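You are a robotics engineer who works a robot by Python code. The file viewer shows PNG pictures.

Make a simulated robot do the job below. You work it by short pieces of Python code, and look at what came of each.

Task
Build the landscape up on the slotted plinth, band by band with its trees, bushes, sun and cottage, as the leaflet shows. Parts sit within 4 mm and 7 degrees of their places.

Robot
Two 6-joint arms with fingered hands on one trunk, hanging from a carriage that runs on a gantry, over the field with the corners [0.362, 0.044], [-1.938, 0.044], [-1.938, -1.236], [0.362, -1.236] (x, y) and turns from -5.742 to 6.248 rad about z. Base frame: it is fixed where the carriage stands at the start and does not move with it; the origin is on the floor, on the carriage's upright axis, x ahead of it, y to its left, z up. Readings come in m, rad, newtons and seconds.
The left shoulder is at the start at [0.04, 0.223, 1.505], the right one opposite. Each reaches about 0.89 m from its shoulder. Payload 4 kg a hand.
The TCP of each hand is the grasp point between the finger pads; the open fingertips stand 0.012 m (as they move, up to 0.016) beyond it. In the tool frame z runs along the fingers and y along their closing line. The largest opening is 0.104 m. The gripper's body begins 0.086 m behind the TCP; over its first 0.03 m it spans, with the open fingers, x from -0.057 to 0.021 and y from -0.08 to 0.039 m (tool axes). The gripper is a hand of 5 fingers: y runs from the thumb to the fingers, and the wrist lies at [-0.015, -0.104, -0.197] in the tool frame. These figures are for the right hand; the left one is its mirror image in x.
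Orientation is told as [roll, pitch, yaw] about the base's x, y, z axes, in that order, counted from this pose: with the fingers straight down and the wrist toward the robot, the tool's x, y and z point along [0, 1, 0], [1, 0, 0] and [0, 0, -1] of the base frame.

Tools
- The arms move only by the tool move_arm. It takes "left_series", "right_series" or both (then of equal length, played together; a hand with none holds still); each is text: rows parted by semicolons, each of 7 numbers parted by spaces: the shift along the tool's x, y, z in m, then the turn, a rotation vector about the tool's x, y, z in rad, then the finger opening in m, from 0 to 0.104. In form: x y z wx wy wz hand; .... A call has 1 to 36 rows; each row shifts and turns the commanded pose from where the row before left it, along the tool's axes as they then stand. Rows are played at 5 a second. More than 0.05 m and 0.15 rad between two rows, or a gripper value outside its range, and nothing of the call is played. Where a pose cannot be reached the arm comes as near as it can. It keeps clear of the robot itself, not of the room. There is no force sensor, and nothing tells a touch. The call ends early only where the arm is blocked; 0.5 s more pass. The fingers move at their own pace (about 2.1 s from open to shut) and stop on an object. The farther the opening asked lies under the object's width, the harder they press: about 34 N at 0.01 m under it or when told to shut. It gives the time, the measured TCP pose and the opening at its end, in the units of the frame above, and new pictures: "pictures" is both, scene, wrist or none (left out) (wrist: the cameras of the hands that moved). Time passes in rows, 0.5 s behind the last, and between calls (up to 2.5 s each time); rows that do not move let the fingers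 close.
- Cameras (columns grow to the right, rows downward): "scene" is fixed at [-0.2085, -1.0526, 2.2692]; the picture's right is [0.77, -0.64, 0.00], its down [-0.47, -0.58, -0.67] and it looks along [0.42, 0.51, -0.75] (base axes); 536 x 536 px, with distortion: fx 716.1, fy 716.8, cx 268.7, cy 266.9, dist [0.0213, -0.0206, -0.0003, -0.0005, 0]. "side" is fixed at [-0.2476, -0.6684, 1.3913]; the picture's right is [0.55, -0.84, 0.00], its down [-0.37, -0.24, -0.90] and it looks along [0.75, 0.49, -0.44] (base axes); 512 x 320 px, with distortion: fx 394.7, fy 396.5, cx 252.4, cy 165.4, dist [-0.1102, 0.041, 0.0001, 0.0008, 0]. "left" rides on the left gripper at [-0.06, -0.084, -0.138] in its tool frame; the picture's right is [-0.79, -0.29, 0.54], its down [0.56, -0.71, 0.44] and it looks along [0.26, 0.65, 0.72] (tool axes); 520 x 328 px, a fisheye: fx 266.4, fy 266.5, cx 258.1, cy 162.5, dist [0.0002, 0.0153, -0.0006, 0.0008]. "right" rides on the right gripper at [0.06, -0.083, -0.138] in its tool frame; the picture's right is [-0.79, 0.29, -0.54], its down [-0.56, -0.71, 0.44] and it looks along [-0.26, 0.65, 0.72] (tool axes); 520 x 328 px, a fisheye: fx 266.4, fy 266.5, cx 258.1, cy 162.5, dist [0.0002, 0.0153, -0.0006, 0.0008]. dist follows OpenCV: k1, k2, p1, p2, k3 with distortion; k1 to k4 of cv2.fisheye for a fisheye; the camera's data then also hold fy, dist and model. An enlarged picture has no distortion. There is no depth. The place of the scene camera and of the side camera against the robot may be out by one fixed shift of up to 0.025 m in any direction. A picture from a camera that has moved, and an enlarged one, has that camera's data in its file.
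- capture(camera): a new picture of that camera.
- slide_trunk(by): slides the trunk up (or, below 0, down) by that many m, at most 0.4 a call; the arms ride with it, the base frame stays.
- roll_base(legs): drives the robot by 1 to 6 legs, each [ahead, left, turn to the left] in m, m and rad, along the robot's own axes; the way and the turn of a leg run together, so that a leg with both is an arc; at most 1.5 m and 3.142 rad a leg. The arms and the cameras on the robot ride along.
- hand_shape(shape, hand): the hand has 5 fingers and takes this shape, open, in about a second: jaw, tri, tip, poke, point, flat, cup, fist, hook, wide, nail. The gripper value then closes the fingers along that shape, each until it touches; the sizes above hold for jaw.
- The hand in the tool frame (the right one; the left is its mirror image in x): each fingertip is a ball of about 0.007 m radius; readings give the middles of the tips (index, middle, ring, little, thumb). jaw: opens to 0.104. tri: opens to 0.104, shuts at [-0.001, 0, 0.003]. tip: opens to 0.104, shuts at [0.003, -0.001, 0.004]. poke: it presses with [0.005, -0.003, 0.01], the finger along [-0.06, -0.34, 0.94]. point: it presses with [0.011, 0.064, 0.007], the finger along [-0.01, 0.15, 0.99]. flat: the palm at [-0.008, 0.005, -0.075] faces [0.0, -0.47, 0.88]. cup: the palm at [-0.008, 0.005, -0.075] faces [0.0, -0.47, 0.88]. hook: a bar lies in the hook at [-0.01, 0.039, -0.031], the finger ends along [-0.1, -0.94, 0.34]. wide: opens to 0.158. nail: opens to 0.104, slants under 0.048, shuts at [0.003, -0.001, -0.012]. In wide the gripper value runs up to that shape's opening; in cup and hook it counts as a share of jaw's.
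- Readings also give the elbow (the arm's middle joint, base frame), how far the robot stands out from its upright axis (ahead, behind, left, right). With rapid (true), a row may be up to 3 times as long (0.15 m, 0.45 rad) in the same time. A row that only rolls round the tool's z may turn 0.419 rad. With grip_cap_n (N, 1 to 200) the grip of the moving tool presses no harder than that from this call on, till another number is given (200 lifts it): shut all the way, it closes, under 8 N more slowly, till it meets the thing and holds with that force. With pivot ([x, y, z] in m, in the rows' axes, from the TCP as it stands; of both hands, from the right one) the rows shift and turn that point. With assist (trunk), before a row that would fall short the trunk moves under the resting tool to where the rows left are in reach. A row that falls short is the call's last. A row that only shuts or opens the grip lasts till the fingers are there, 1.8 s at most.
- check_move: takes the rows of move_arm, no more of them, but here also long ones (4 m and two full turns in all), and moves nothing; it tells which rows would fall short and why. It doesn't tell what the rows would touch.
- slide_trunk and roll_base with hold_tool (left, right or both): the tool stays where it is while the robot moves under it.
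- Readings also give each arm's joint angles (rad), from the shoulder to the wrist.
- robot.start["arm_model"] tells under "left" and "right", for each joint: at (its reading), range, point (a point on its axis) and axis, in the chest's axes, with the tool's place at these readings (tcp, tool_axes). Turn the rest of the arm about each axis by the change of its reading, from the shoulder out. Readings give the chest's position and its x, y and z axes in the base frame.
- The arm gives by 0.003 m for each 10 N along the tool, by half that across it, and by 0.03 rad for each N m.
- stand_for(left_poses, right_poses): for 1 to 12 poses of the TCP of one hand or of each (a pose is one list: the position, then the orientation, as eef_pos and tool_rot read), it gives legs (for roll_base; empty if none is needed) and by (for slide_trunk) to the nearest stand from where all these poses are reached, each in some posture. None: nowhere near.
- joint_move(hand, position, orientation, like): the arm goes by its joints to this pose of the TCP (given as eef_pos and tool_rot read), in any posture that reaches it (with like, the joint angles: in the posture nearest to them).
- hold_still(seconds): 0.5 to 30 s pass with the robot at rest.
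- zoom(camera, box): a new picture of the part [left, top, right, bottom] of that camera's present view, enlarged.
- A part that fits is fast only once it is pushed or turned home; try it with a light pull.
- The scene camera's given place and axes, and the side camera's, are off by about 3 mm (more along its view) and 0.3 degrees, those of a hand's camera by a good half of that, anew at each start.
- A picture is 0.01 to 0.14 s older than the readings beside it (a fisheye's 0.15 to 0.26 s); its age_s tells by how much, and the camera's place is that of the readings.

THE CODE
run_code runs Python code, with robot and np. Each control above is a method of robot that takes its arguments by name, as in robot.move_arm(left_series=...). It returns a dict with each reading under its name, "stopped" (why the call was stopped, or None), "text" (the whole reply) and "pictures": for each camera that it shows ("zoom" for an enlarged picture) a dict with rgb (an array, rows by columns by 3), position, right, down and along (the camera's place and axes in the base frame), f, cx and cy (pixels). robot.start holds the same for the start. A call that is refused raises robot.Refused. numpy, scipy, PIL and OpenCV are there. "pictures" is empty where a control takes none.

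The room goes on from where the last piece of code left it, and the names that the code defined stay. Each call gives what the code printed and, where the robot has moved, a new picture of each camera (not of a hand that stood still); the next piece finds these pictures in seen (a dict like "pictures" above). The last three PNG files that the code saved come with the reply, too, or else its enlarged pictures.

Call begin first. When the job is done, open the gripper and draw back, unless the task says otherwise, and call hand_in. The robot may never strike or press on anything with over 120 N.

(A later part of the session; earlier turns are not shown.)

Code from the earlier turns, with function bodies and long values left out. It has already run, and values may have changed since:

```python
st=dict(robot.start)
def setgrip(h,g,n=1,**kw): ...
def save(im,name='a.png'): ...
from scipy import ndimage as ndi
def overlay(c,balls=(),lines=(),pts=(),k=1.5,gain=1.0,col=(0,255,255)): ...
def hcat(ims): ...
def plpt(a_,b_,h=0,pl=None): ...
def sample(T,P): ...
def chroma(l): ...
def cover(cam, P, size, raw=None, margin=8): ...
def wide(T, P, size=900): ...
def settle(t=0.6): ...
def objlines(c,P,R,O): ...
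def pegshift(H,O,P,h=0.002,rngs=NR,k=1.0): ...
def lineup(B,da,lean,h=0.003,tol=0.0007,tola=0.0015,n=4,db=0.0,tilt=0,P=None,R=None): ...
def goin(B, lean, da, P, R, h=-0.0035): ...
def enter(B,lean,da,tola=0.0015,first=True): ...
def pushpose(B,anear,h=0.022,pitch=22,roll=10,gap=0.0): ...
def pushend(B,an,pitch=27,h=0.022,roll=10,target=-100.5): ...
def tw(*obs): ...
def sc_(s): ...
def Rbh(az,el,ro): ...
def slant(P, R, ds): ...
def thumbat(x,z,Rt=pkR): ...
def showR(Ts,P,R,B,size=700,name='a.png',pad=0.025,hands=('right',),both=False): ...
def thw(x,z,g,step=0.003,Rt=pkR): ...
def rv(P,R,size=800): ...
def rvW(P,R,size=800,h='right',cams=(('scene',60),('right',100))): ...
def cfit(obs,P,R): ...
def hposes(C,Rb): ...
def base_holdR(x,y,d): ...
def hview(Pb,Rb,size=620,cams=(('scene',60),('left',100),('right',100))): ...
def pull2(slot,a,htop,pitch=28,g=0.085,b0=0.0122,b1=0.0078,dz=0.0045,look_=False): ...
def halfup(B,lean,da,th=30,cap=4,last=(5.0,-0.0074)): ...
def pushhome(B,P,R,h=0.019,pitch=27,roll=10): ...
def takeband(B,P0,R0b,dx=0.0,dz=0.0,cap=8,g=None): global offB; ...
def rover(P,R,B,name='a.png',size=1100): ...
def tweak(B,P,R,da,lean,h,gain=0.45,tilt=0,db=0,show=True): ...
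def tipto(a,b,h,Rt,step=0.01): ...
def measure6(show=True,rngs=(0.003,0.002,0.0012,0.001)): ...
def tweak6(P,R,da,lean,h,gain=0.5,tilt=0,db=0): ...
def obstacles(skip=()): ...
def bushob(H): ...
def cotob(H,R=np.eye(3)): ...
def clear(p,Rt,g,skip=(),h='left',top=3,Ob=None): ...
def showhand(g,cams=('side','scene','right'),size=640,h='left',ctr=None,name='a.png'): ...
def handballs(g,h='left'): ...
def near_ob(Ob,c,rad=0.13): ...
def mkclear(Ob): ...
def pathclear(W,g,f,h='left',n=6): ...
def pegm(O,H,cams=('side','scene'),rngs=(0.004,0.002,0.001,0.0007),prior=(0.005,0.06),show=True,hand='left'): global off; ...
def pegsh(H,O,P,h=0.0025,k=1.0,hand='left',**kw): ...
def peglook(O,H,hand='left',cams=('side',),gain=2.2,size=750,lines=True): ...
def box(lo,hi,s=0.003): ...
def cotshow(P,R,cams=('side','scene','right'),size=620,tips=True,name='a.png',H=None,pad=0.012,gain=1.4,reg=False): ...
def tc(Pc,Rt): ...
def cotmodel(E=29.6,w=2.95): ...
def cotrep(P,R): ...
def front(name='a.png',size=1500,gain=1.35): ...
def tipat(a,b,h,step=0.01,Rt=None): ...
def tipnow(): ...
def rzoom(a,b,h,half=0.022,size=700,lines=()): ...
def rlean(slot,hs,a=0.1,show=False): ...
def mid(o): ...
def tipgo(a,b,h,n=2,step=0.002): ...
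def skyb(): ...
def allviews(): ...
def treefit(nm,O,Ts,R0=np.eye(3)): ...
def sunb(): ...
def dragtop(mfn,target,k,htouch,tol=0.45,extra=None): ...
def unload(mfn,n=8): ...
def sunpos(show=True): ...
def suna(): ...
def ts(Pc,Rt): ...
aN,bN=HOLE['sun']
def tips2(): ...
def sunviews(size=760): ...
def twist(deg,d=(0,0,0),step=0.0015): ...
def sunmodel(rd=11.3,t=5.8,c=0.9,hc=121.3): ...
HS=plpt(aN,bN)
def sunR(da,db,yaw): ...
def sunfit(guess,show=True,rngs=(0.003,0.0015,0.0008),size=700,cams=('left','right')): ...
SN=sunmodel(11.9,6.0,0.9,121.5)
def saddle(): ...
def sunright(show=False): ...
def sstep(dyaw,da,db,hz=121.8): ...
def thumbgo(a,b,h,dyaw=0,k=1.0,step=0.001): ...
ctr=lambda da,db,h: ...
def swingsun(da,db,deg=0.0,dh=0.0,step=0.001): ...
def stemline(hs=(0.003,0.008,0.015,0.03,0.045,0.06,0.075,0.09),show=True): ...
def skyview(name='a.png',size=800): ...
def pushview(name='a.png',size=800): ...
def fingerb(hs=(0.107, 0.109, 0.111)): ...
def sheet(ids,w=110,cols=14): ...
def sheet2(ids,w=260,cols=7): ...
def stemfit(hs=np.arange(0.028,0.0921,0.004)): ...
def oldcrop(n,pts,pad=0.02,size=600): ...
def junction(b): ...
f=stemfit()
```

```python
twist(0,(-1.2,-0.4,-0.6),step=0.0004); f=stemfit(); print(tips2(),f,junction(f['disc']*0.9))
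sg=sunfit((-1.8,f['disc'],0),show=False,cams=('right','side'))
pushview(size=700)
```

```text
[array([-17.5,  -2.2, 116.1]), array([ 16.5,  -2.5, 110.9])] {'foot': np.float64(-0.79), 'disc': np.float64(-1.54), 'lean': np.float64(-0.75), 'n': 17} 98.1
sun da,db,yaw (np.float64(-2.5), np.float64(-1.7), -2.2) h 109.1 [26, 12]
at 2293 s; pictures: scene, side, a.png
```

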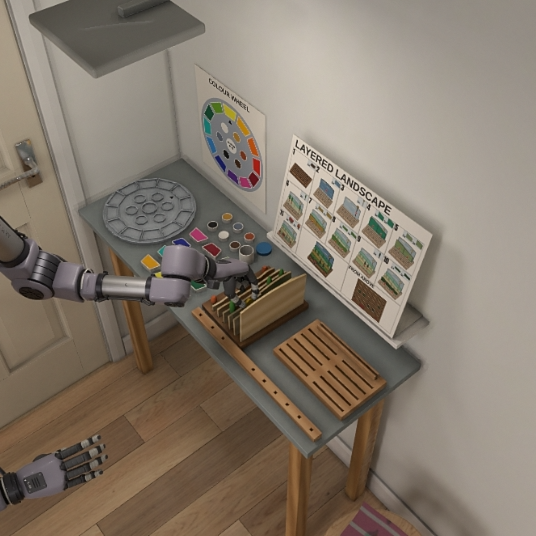

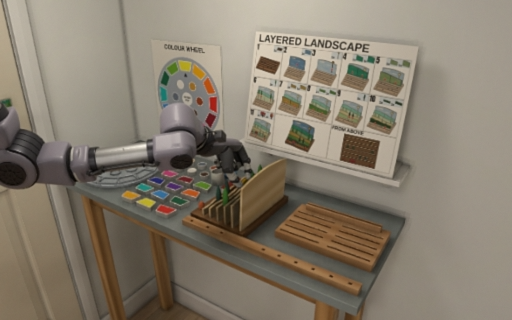

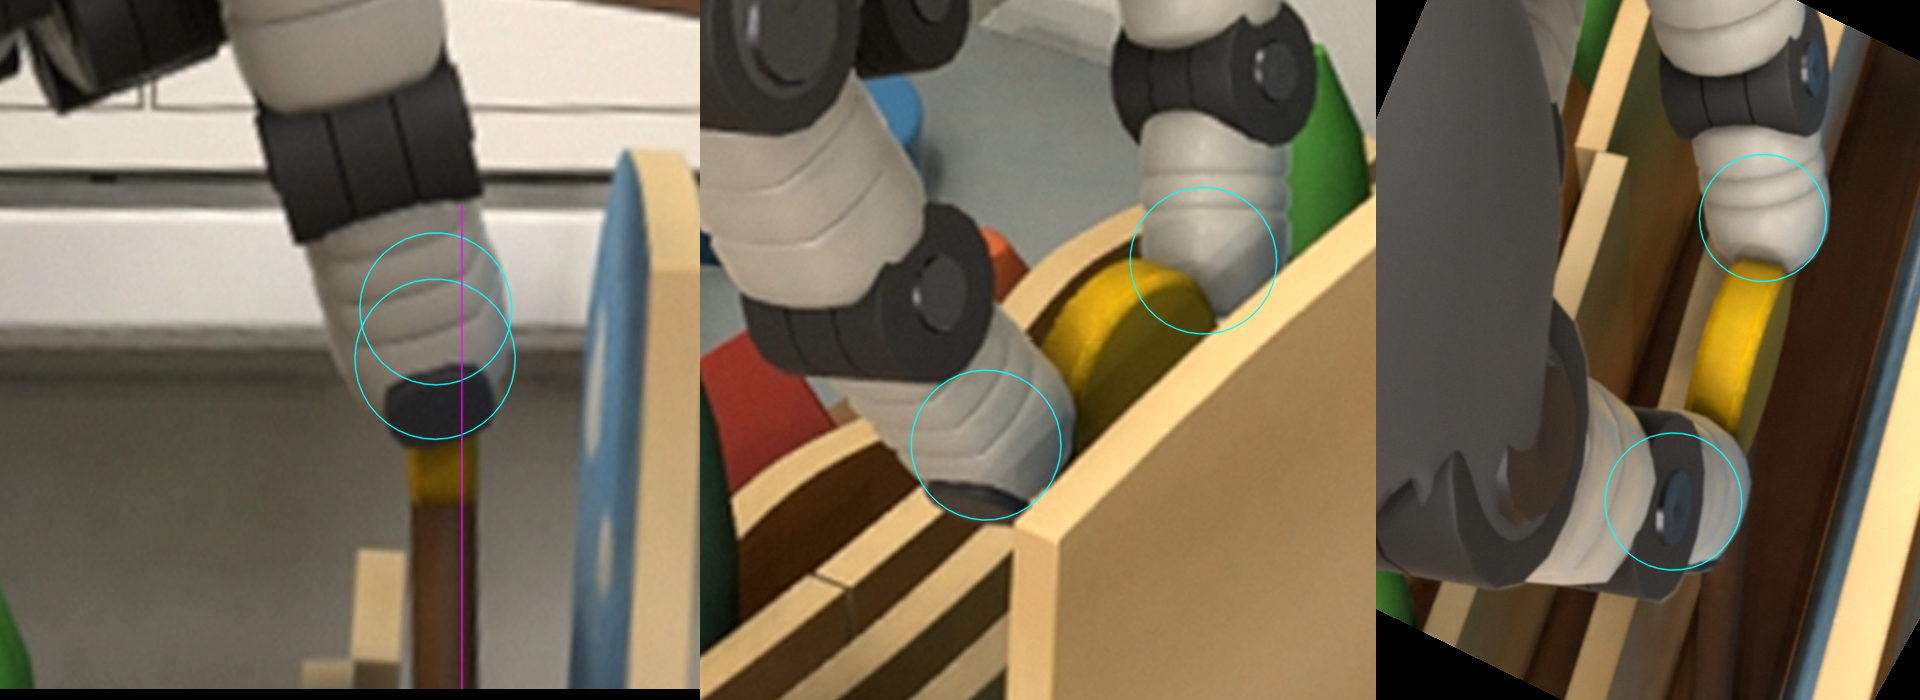

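```python
GS=np.array([plpt(aN+d,bN+e,h_) for d in(-0.022,0.022) for e in(-0.010,0.006) for h_ in(0.098,0.126)])
def sidecrop(da=-2,db=-1.5):
    W=wide(cover('side',GS,60),GS,420);return overlay(W,lines=objlines(W,HS-[0,0,0.0122],sunR(da,db,0),SN),k=1,gain=1.5)
ims=[sidecrop()]
for g in (0.0222,0.0255):
    r=setgrip('left',g); settle(2.0); f=stemfit(); print(g,tips2(),st['left_opening'],f,junction(f['disc']*0.9)); ims.append(sidecrop())
    if abs(f['lean'])>3: break
settle(8.0); f=stemfit(); print('later',f); ims.append(sidecrop())
save(hcat(ims))
```

```text
0.0222 [array([-21.1,  -2.6, 115.3]), array([ 16.8,  -3.1, 110.8])] 0.0229 {'foot': np.float64(-0.72), 'disc': np.float64(-1.45), 'lean': np.float64(-0.74), 'n': 17} 98.1
0.0255 [array([-20.6,  -2.7, 115.9]), array([ 19.9,  -2.7, 110.1])] 0.0262 {'foot': np.float64(-0.75), 'disc': np.float64(-0.28), 'lean': np.float64(0.48), 'n': 17} 98.1
later {'foot': np.float64(-0.75), 'disc': np.float64(-0.32), 'lean': np.float64(0.43), 'n': 17}
at 2306 s; pictures: scene, left, side, a.png
```

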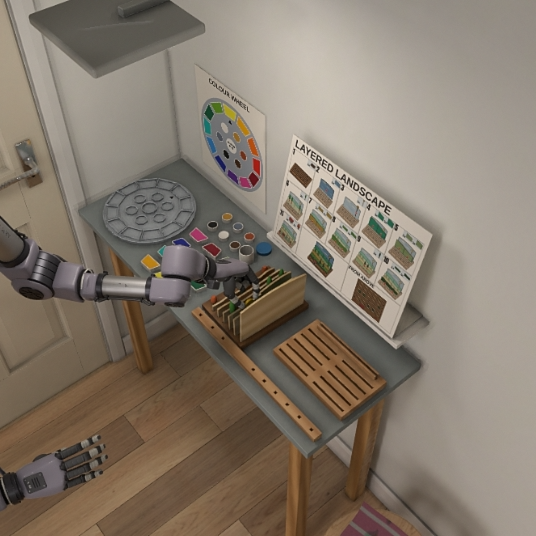

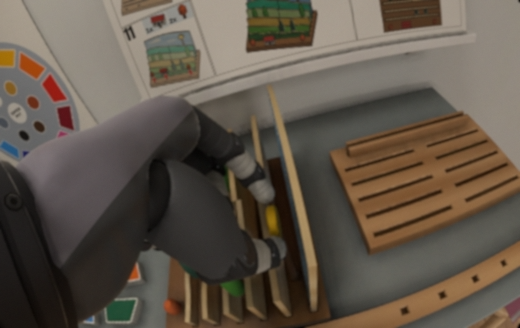

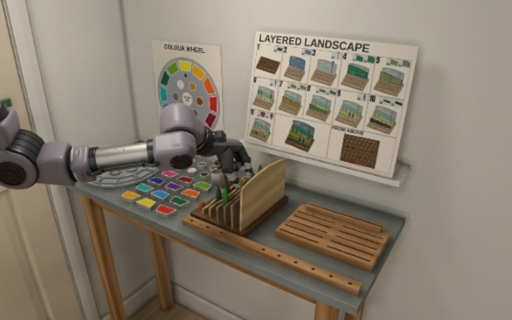

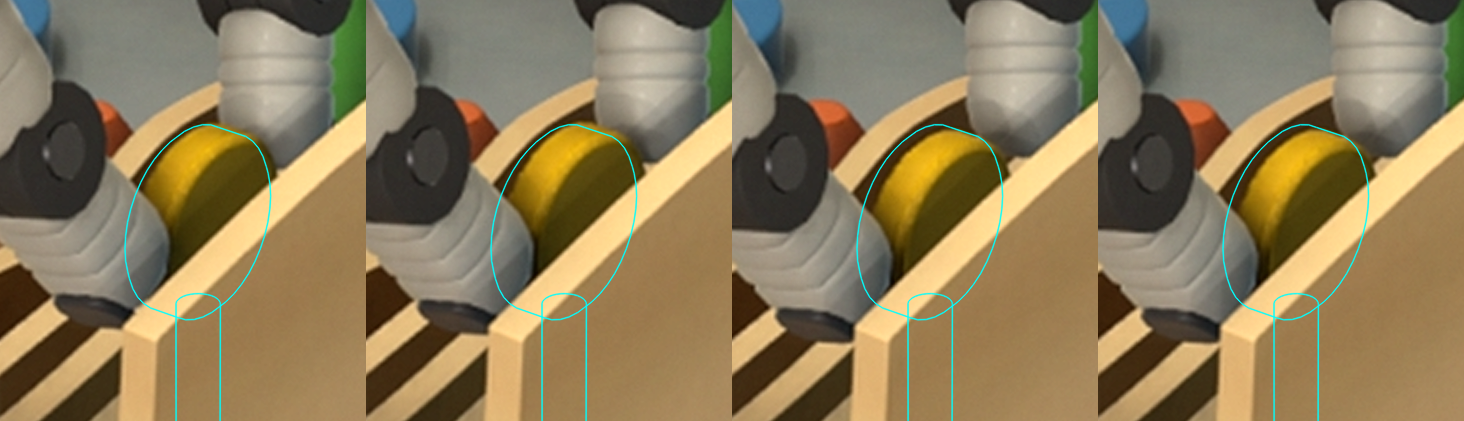

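```python
sg=sunfit((-1.5,-0.3,0),show=False,cams=('right','side'))
print(tips2())
pushview(size=900)
```

```text
sun da,db,yaw (np.float64(-1.6), np.float64(-0.4), -2.0) h 109.1 [26, 12]
[array([-20.6,  -2.7, 115.9]), array([ 19.9,  -2.7, 110.1])]
at 2306 s; pictures: none, as the robot has not moved
```

View /workdir/runs/start0/a.png

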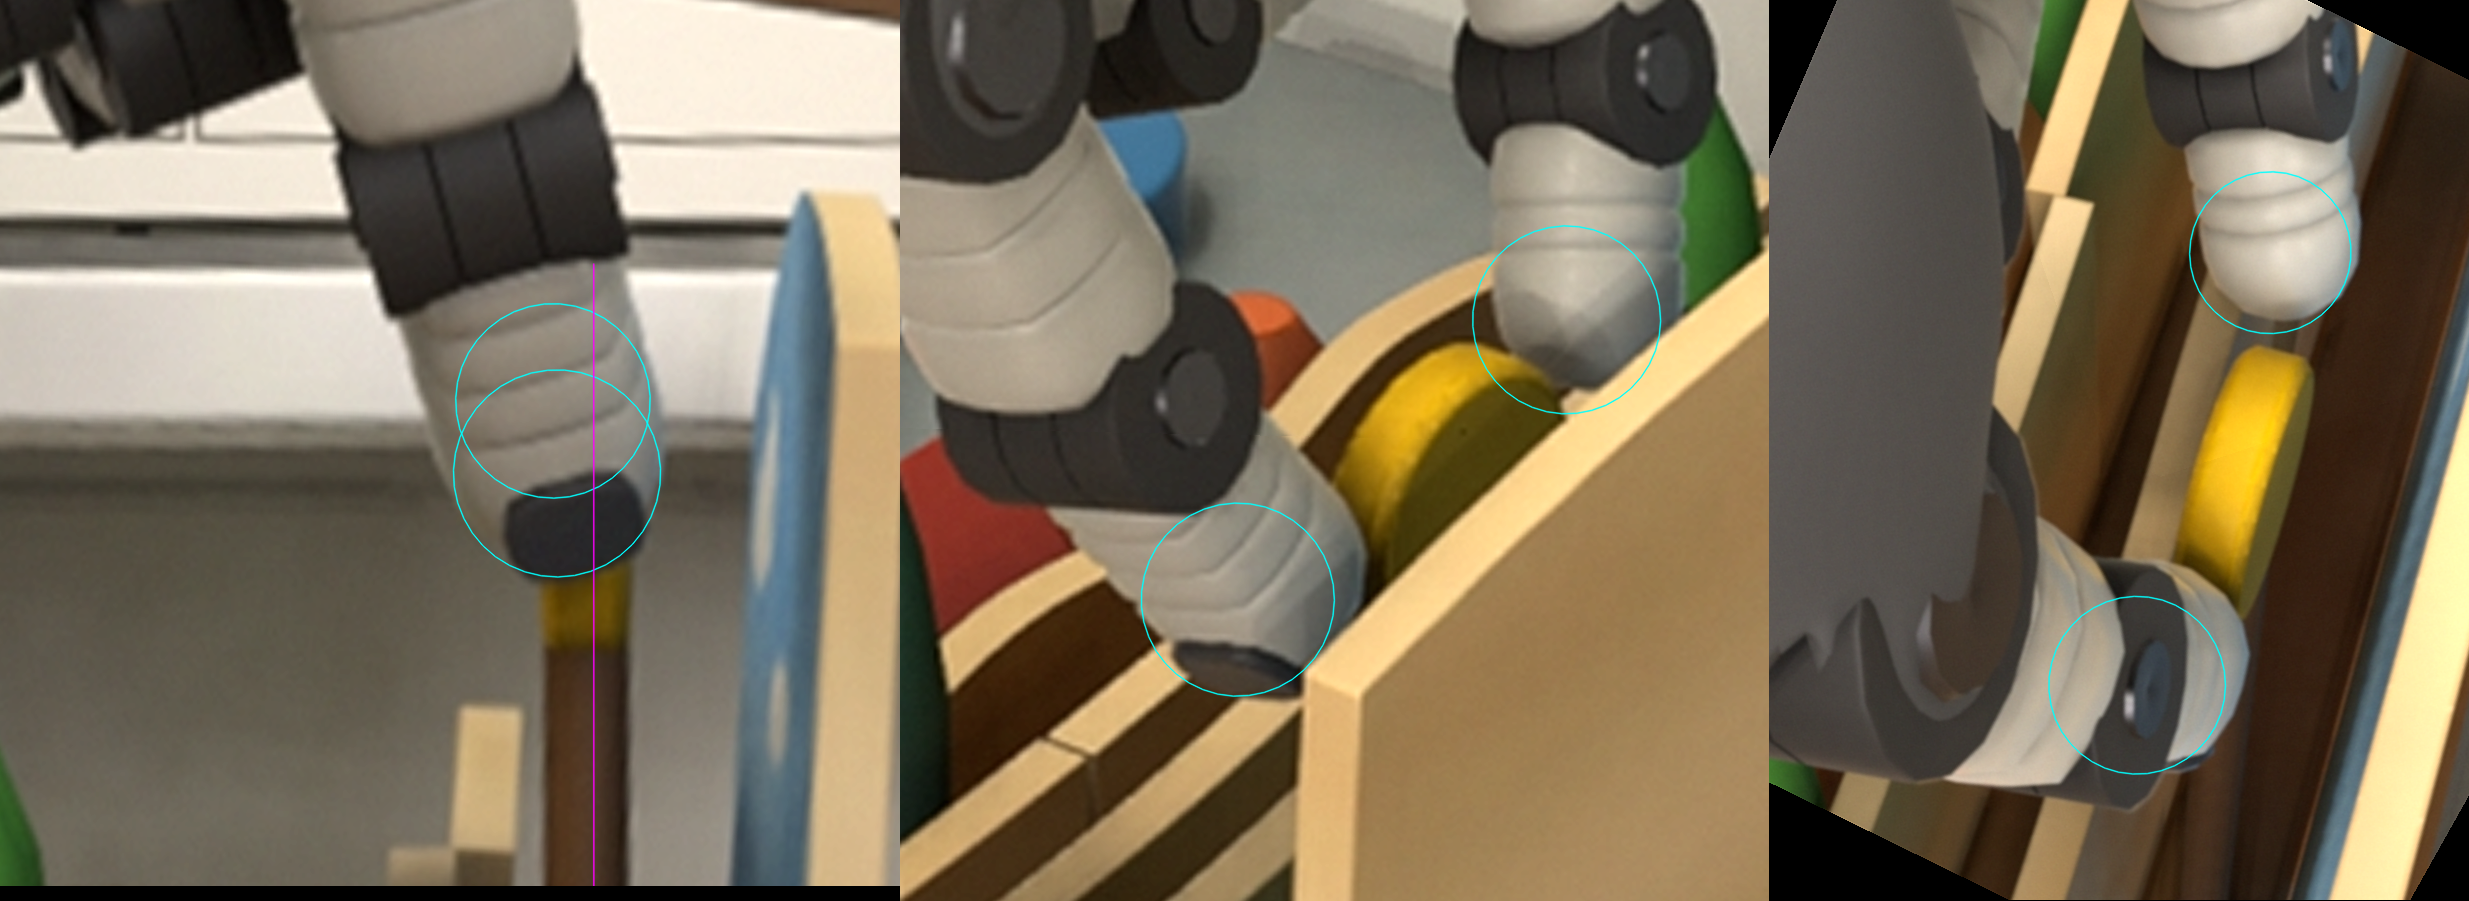

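```python
ims=[sidecrop(-1.6,-0.4)]
twist(0,(1.2,0,0.5),step=0.0003); settle(2.0)
f=stemfit(); print(tips2(),f); sg=sunfit((-1.5,-0.3,0),show=False,cams=('right','side')); ims.append(sidecrop(-1.6,-0.4))
save(hcat(ims))
```

```text
[array([-20.6,  -2.8, 115.5]), array([ 19.9,  -2.8, 109.7])] {'foot': np.float64(-0.77), 'disc': np.float64(-0.5), 'lean': np.float64(0.27), 'n': 17}
sun da,db,yaw (np.float64(-0.7), np.float64(-0.6), 1.4) h 109.2 [25, 12]
at 2310 s; pictures: scene, side, a.png
```

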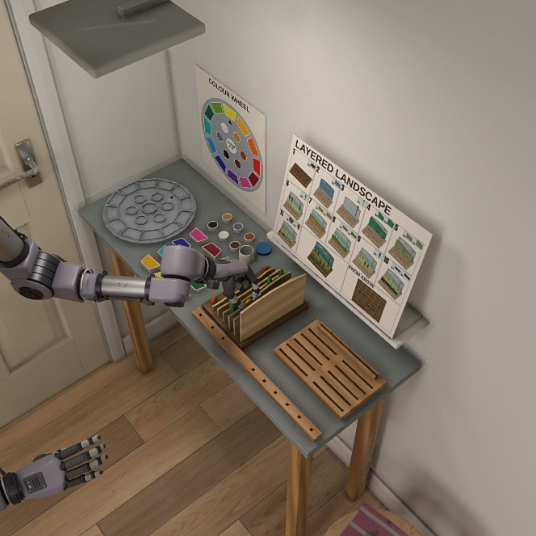

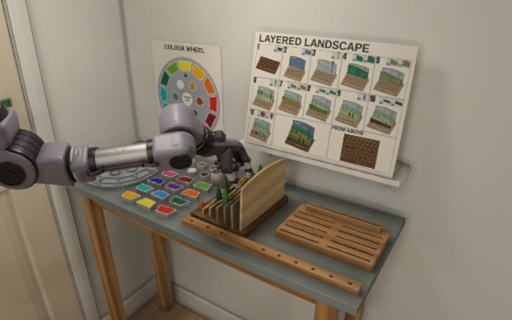

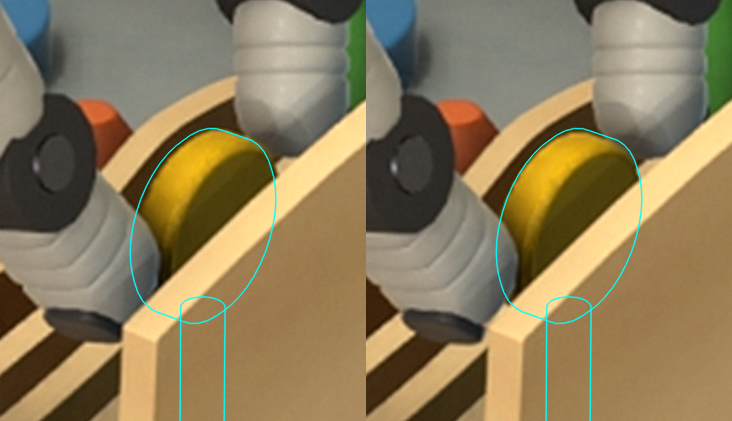

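```python
ims=[sidecrop(-0.9,-0.55)]
for k,(da_,dh_) in enumerate(((0.4,2.0),(0,2.5),(0,3.0),(0,4.0))):
    twist(0,(da_,0,dh_),step=0.0005); settle(1.0)
    f=stemfit(); print(tips2(),f); ims.append(sidecrop(-0.9,-0.55))
    if abs(f['lean']-0.27)>1.0: break
save(hcat(ims))
```

```text
[array([-20.9,  -1.9, 119.7]), array([ 19.5,  -1.8, 113.9])] {'foot': np.float64(-0.43), 'disc': np.float64(-4.13), 'lean': np.float64(-3.7), 'n': 17}
at 2313 s; pictures: scene, side, a.png
```

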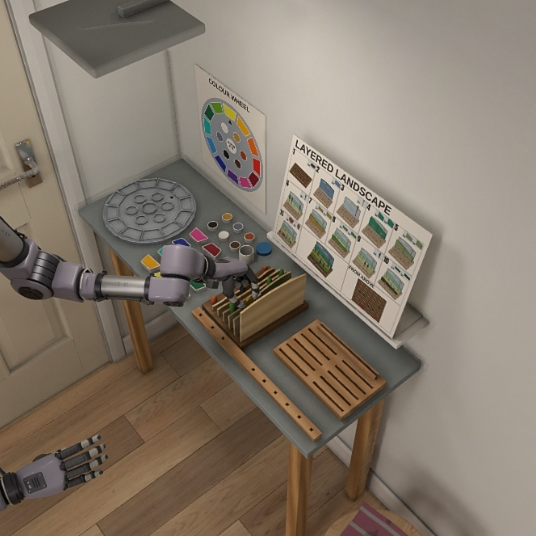

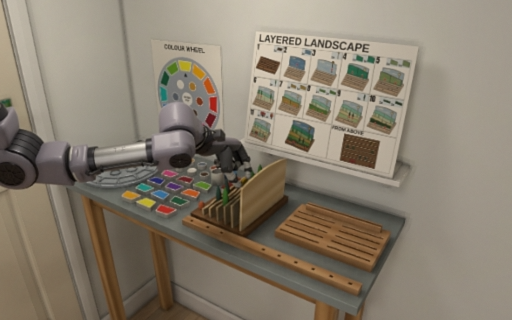

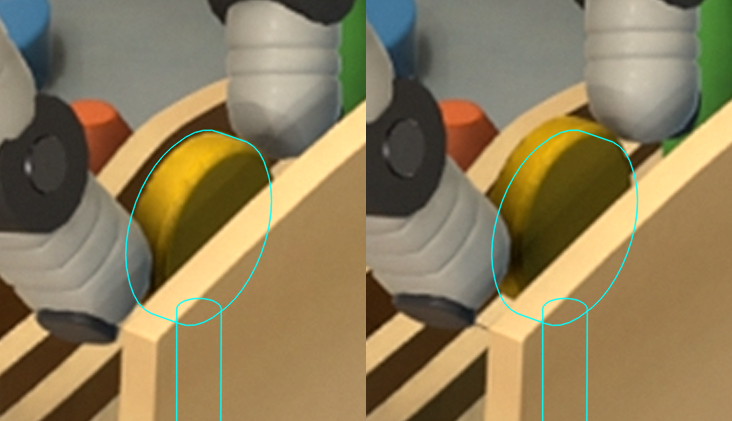

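```python
for i in range(3):
    settle(4.0); print(stemfit())
sg=sunfit((-2.5,-4.1,0),show=False,cams=('right','side'))
sg=sunfit(sg,show=False,cams=('left','right','side'))
pushview(size=700)
```

```text
{'foot': np.float64(-0.45), 'disc': np.float64(-4.12), 'lean': np.float64(-3.67), 'n': 17}
{'foot': np.float64(-0.43), 'disc': np.float64(-4.13), 'lean': np.float64(-3.7), 'n': 17}
{'foot': np.float64(-0.43), 'disc': np.float64(-4.14), 'lean': np.float64(-3.7), 'n': 17}
sun da,db,yaw (np.float64(-3.8), np.float64(-4.2), 1.0) h 108.9 [29, 16]
sun da,db,yaw (np.float64(-3.3), np.float64(-4.1), 0.1) h 109.0 [13, 29, 15]
at 2325 s; pictures: scene, side, a.png
```

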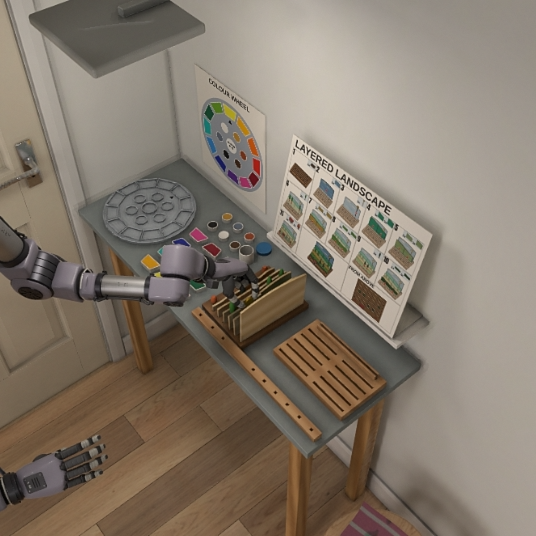

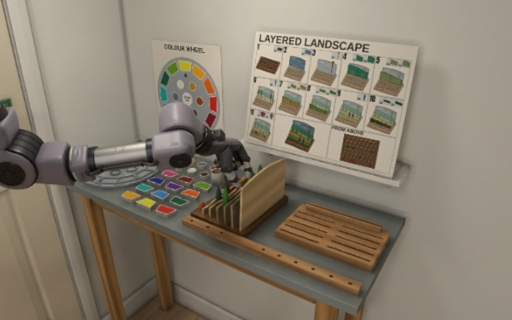

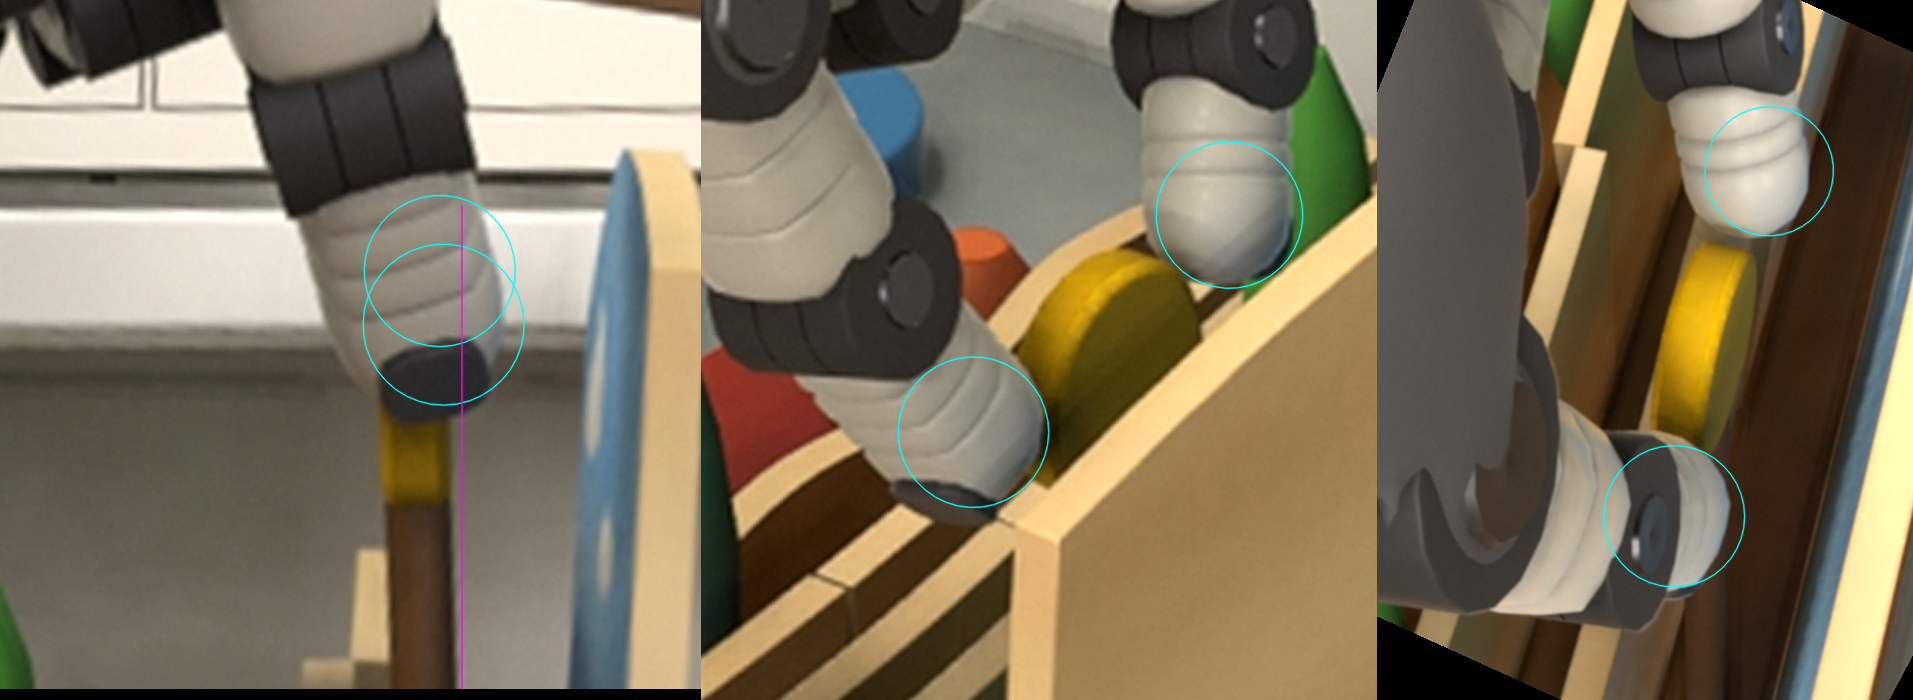

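```python
ims=[sidecrop(-3.5,-4.1)]
for g in (0.030,0.036):
    r=setgrip('left',g); settle(3.0); f=stemfit(); print(g,tips2(),f,junction(f['disc']*0.9)); ims.append(sidecrop(-3.5,-4.1))
sg=sunfit((-3.5,f['disc'],0),show=False,cams=('right','side'))
save(hcat(ims))
```

```text
0.03 [array([-24.4,  -2.2, 119.5]), array([ 21.3,  -1.1, 114.2])] {'foot': np.float64(-0.43), 'disc': np.float64(-4.13), 'lean': np.float64(-3.7), 'n': 17} 98.15
0.036 [array([-25.9,  -1.5, 121.1]), array([ 23.4,  -0.2, 113.4])] {'foot': np.float64(-0.43), 'disc': np.float64(-4.13), 'lean': np.float64(-3.7), 'n': 17} 98.15
sun da,db,yaw (np.float64(-4.1), np.float64(-4.2), 1.5) h 108.9 [30, 20]
at 2332 s; pictures: scene, left, side, a.png
```

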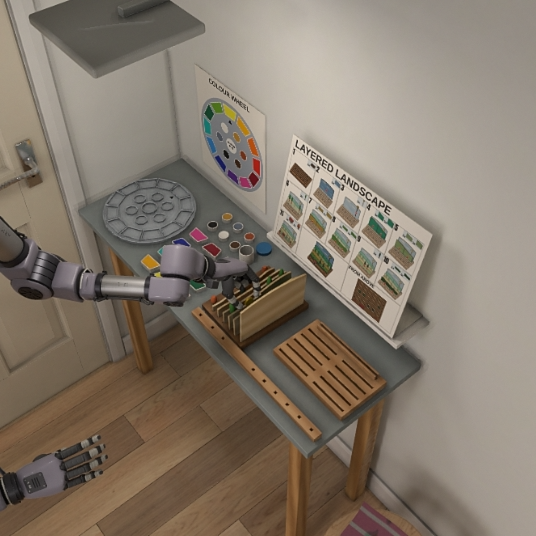

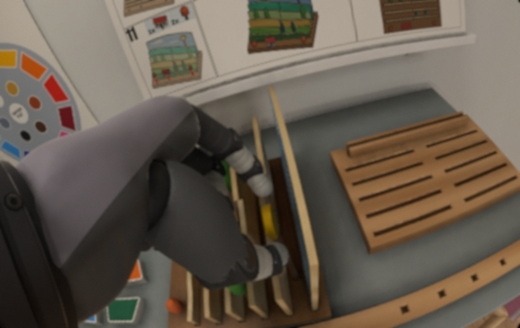

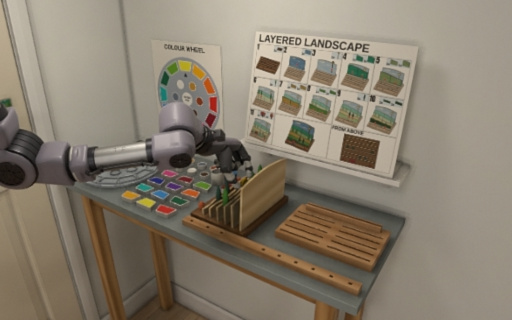

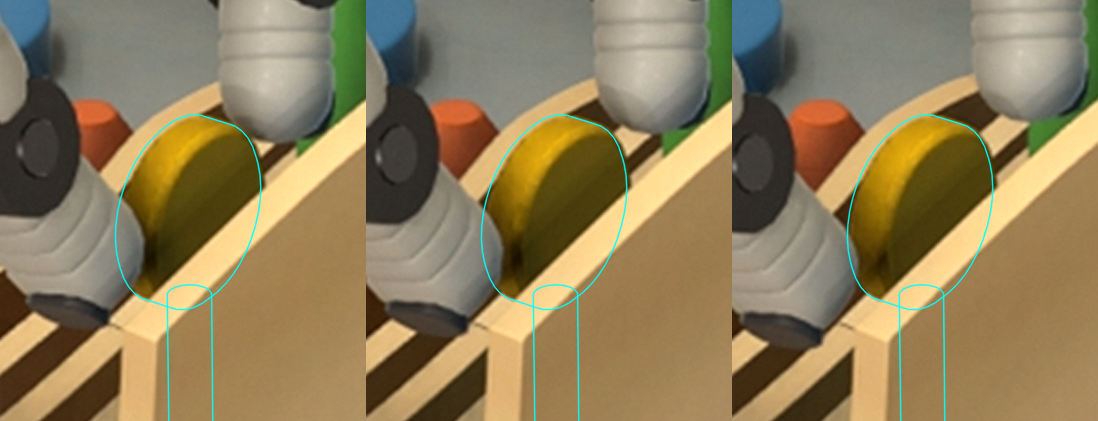

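```python
twist(0,(-2.7,-0.8,-2.4),step=0.0007)
r=setgrip('left',0.028); settle(0.5)
print(tips2(),saddle(),stemfit(),skyb())
pushview(size=700)
```

```text
[array([-24.5,  -3.5, 115.3]), array([ 17.6,  -2.4, 110. ])] (array([ -3.4,  -3. , 112.6]), 1.5) {'foot': np.float64(-0.42), 'disc': np.float64(-4.13), 'lean': np.float64(-3.71), 'n': 17} 6.0
at 2335 s; pictures: scene, left, side, a.png
```

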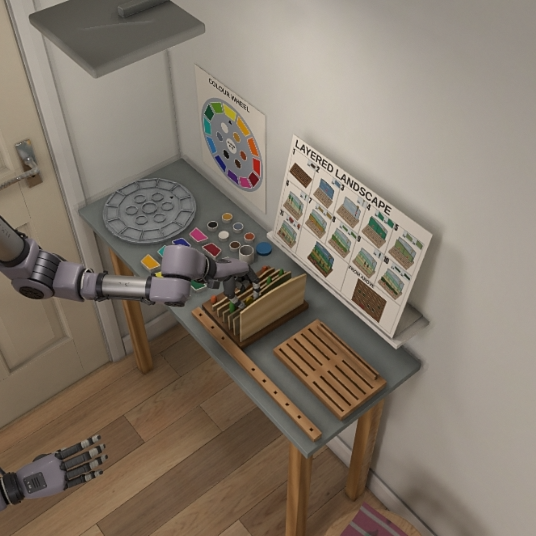

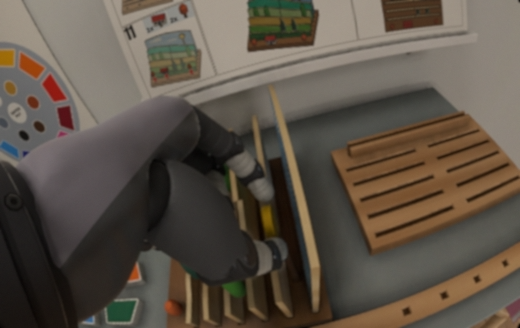

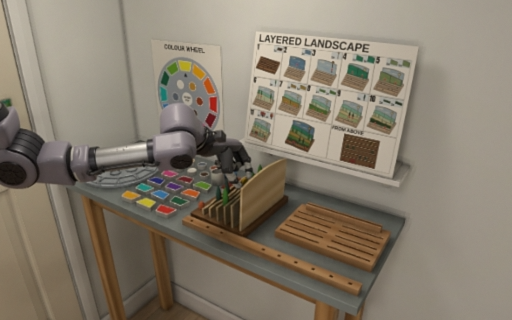

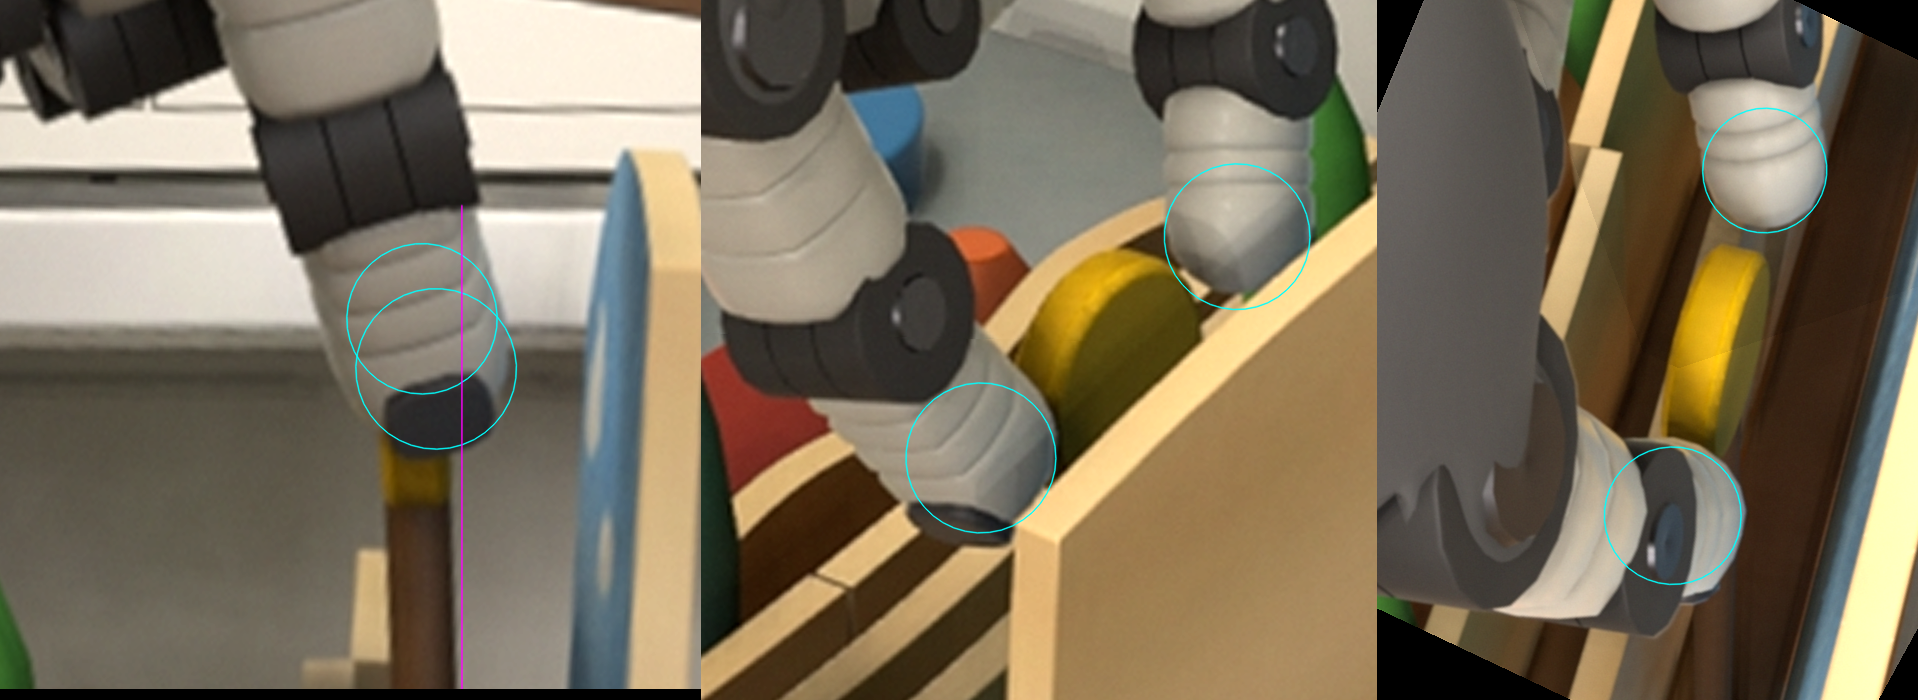

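```python
r=setgrip('left',0.0,grip_cap_n=1.5); settle(0.8)
f=stemfit(); print(tips2(),f,junction(f['disc']*0.9))
swingsun(5.0,5.0,dh=-0.3,step=0.0008); f=stemfit(); print(tips2(),f,junction(f['disc']*0.9),skyb())
swingsun(5.0,5.4-f['disc'],dh=-0.5,step=0.0007); f=stemfit(); j=junction(f['disc']*0.9); print(tips2(),f,j,skyb())
if j>98.0:
    twist(0,(0,0,-(j-97.6)-0.3),step=0.0004); f=stemfit(); j=junction(f['disc']*0.9); print('planted',tips2(),f,j)
sg=sunfit((6,f['disc'],0),show=False,cams=('right','side'))
pushview(size=700)
```

```text
[array([-19.7,  -2. , 113.6]), array([ 14.7,  -2.4, 109.1])] {'foot': np.float64(-0.42), 'disc': np.float64(-4.37), 'lean': np.float64(-3.95), 'n': 17} 98.1
[array([-12.9,   1.6, 114.5]), array([ 20.4,   1.6, 110. ])] {'foot': np.float64(-0.75), 'disc': np.float64(0.82), 'lean': np.float64(1.57), 'n': 17} 97.95 5.8
[array([ -7.9,   6.6, 114.1]), array([ 26.2,   4.6, 108.2])] {'foot': np.float64(-0.74), 'disc': np.float64(4.27), 'lean': np.float64(5.01), 'n': 17} 97.6 5.8
sun da,db,yaw (np.float64(10.9), np.float64(4.0), 0.8) h 108.7 [22, 11]
at 2343 s; pictures: scene, left, side, a.png
```

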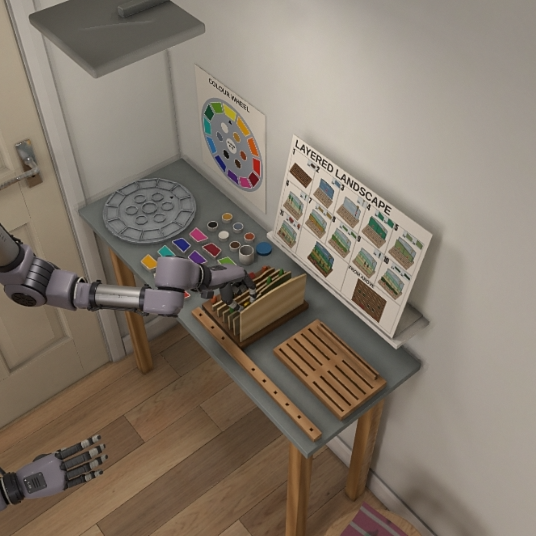

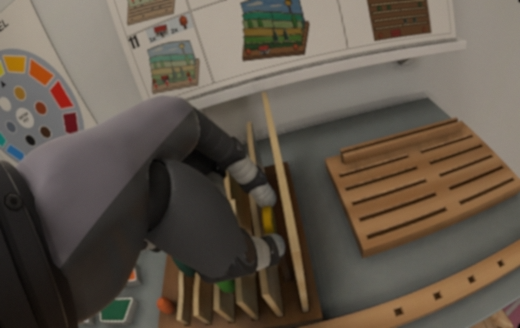

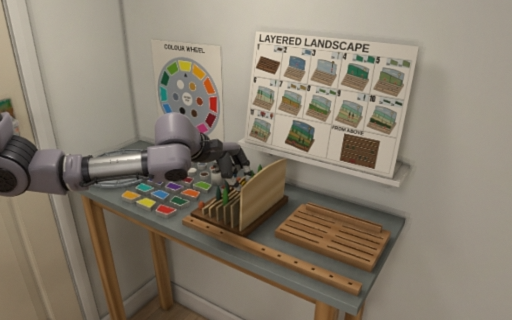

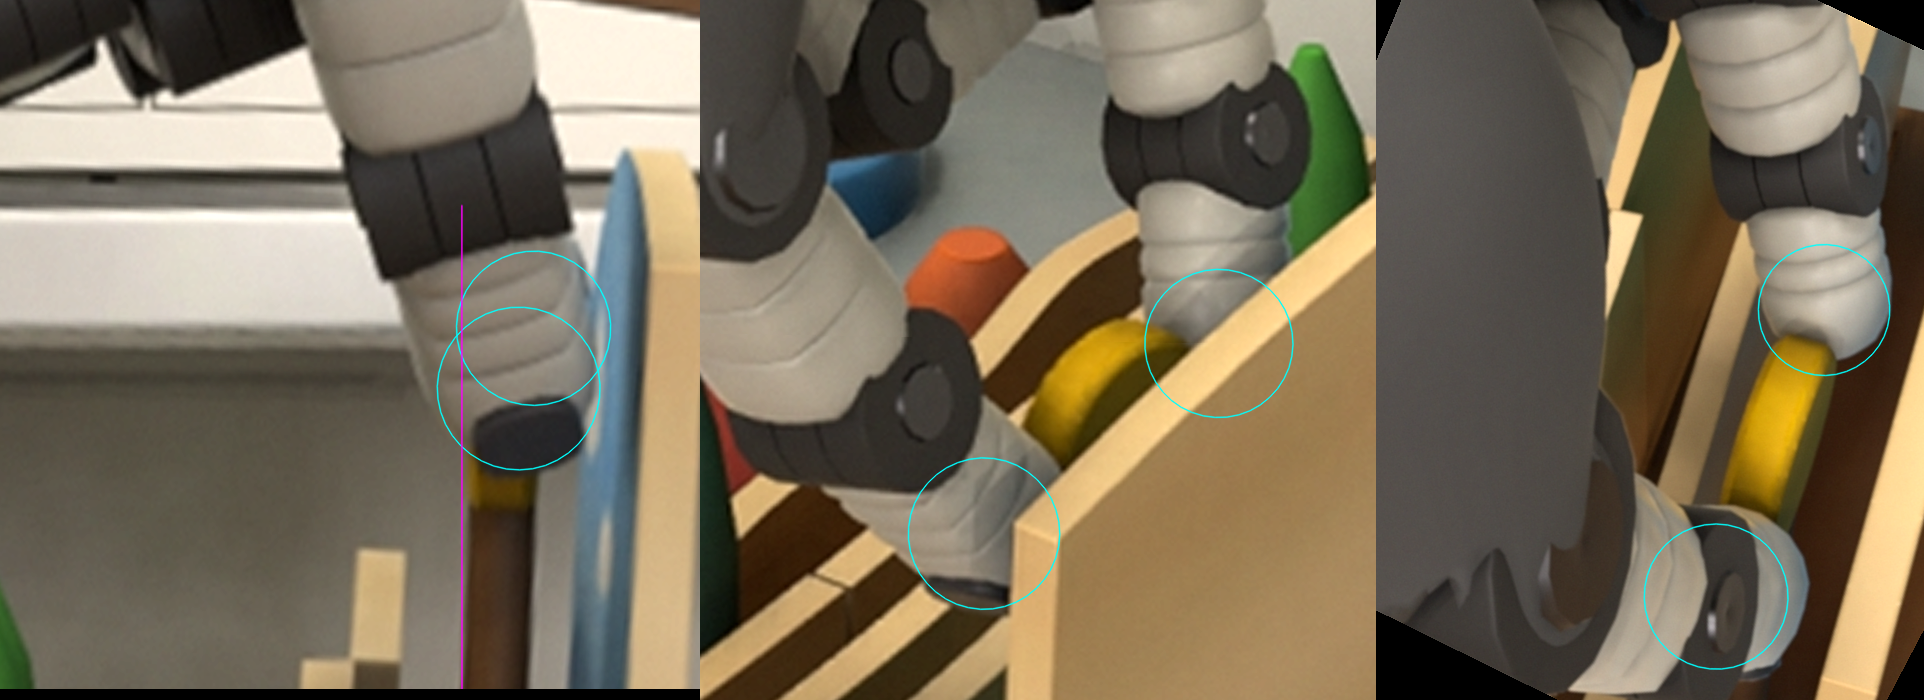

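```python
swingsun(-5.0,-2.7,dh=0.3,step=0.0008); f=stemfit(); print(tips2(),f,junction(f['disc']*0.9))
swingsun(-4.5,-0.9-f['disc'],dh=0.2,step=0.0006); f=stemfit(); print(tips2(),f,junction(f['disc']*0.9),skyb())
sg=sunfit((-1.8,f['disc'],0),show=False,cams=('right','side'))
pushview(size=700)
```

```text
[array([-13.2,   4.2, 115. ]), array([ 21.1,   2.3, 110.5])] {'foot': np.float64(-0.65), 'disc': np.float64(1.8), 'lean': np.float64(2.45), 'n': 17} 97.95
[array([-19.1,   2.2, 114.7]), array([ 15.3,   0.2, 111.4])] {'foot': np.float64(-0.58), 'disc': np.float64(-0.34), 'lean': np.float64(0.24), 'n': 17} 98.05 6.0
sun da,db,yaw (np.float64(-2.7), np.float64(-0.4), 1.3) h 109.1 [24, 11]
at 2348 s; pictures: scene, left, side, a.png
```

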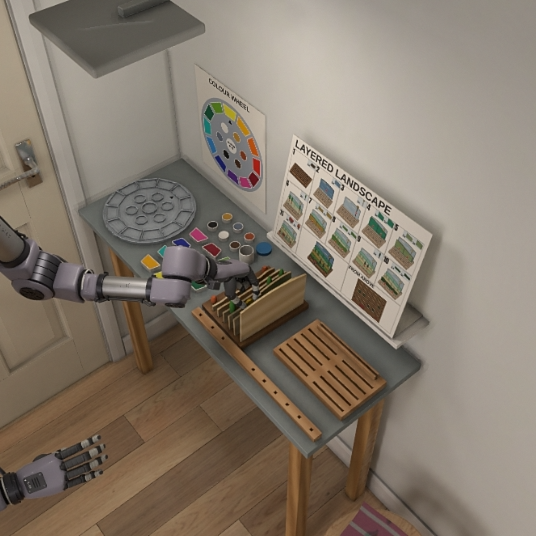

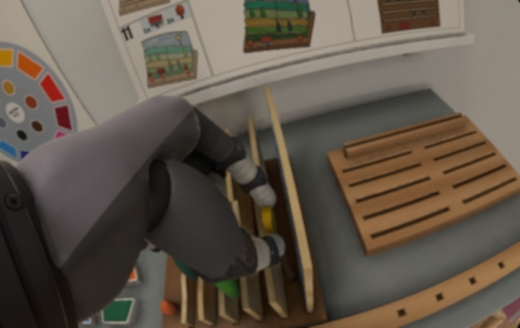

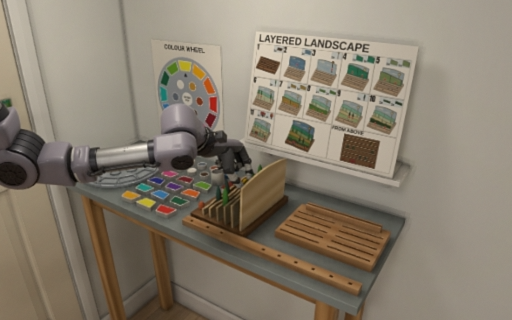

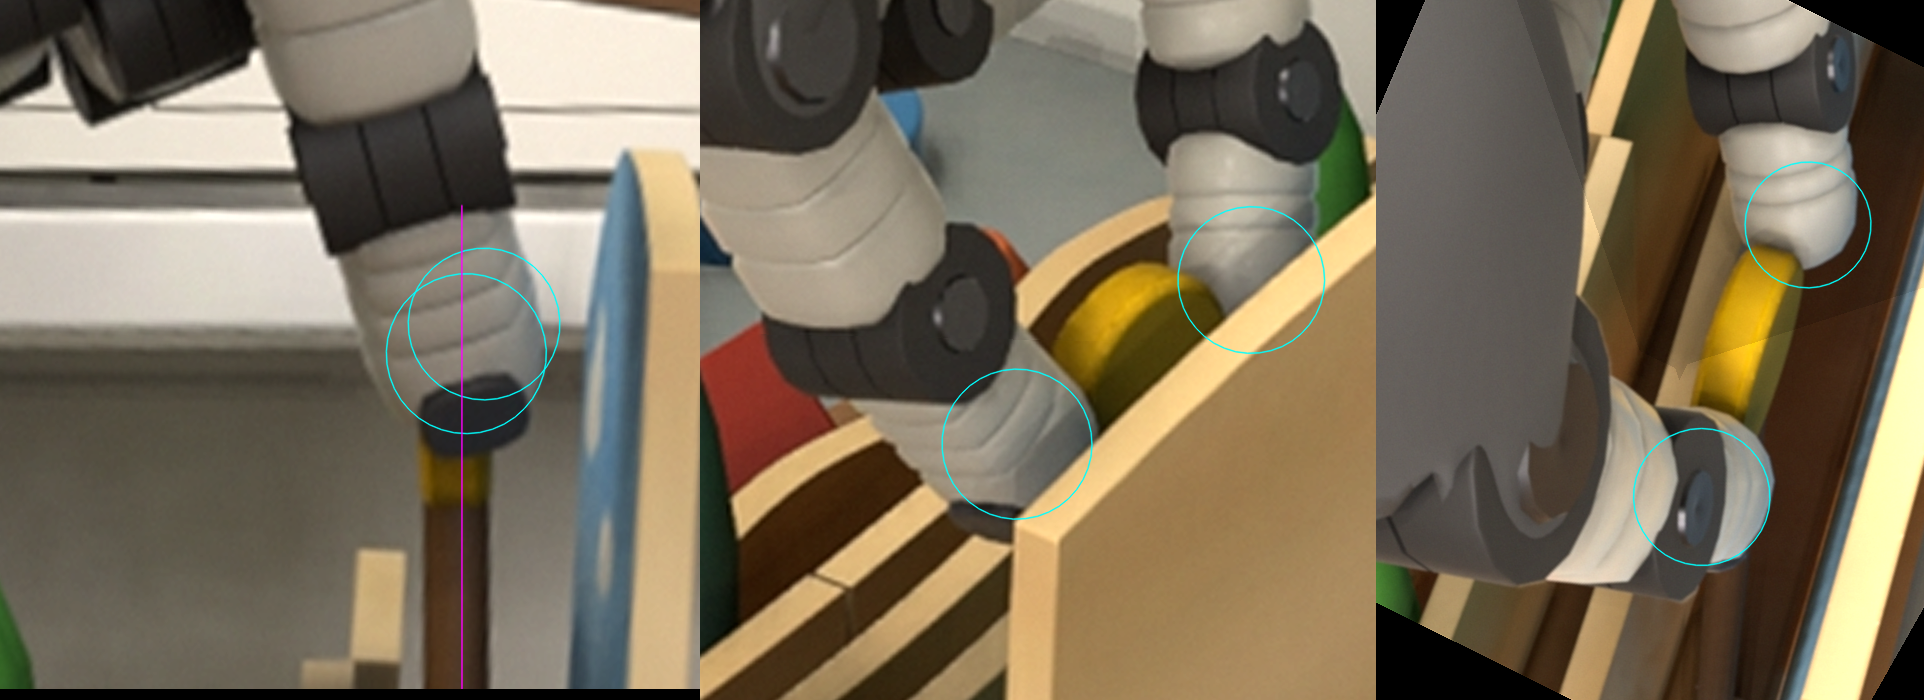

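```python
def discA():
    # sideways place of the disc from the side camera: its upper-left outline, with b known from the right camera
    f=stemfit();s=sunfit((-1.5,f['disc'],0),show=False,cams=('right','side'));return f,s
ims=[sidecrop(-0.8,-0.35)]
for g in (0.0222,0.0255):
    r=setgrip('left',g); settle(1.5); f,s=discA(); print(g,tips2(),f); ims.append(sidecrop(-0.8,-0.35))
    if abs(f['lean'])>3: break
save(hcat(ims))
```

```text
sun da,db,yaw (np.float64(-4.0), np.float64(-0.2), 1.2) h 109.1 [25, 12]
0.0222 [array([-20.7,   1.6, 115.7]), array([ 15.2,   0.9, 111. ])] {'foot': np.float64(-0.57), 'disc': np.float64(-0.16), 'lean': np.float64(0.41), 'n': 17}
sun da,db,yaw (np.float64(-3.6), np.float64(-0.0), 1.3) h 109.1 [22, 11]
0.0255 [array([-23.1,   1.5, 116.1]), array([ 15.6,   1. , 110.3])] {'foot': np.float64(-0.57), 'disc': np.float64(-0.0), 'lean': np.float64(0.57), 'n': 17}
at 2352 s; pictures: scene, left, side, a.png
```

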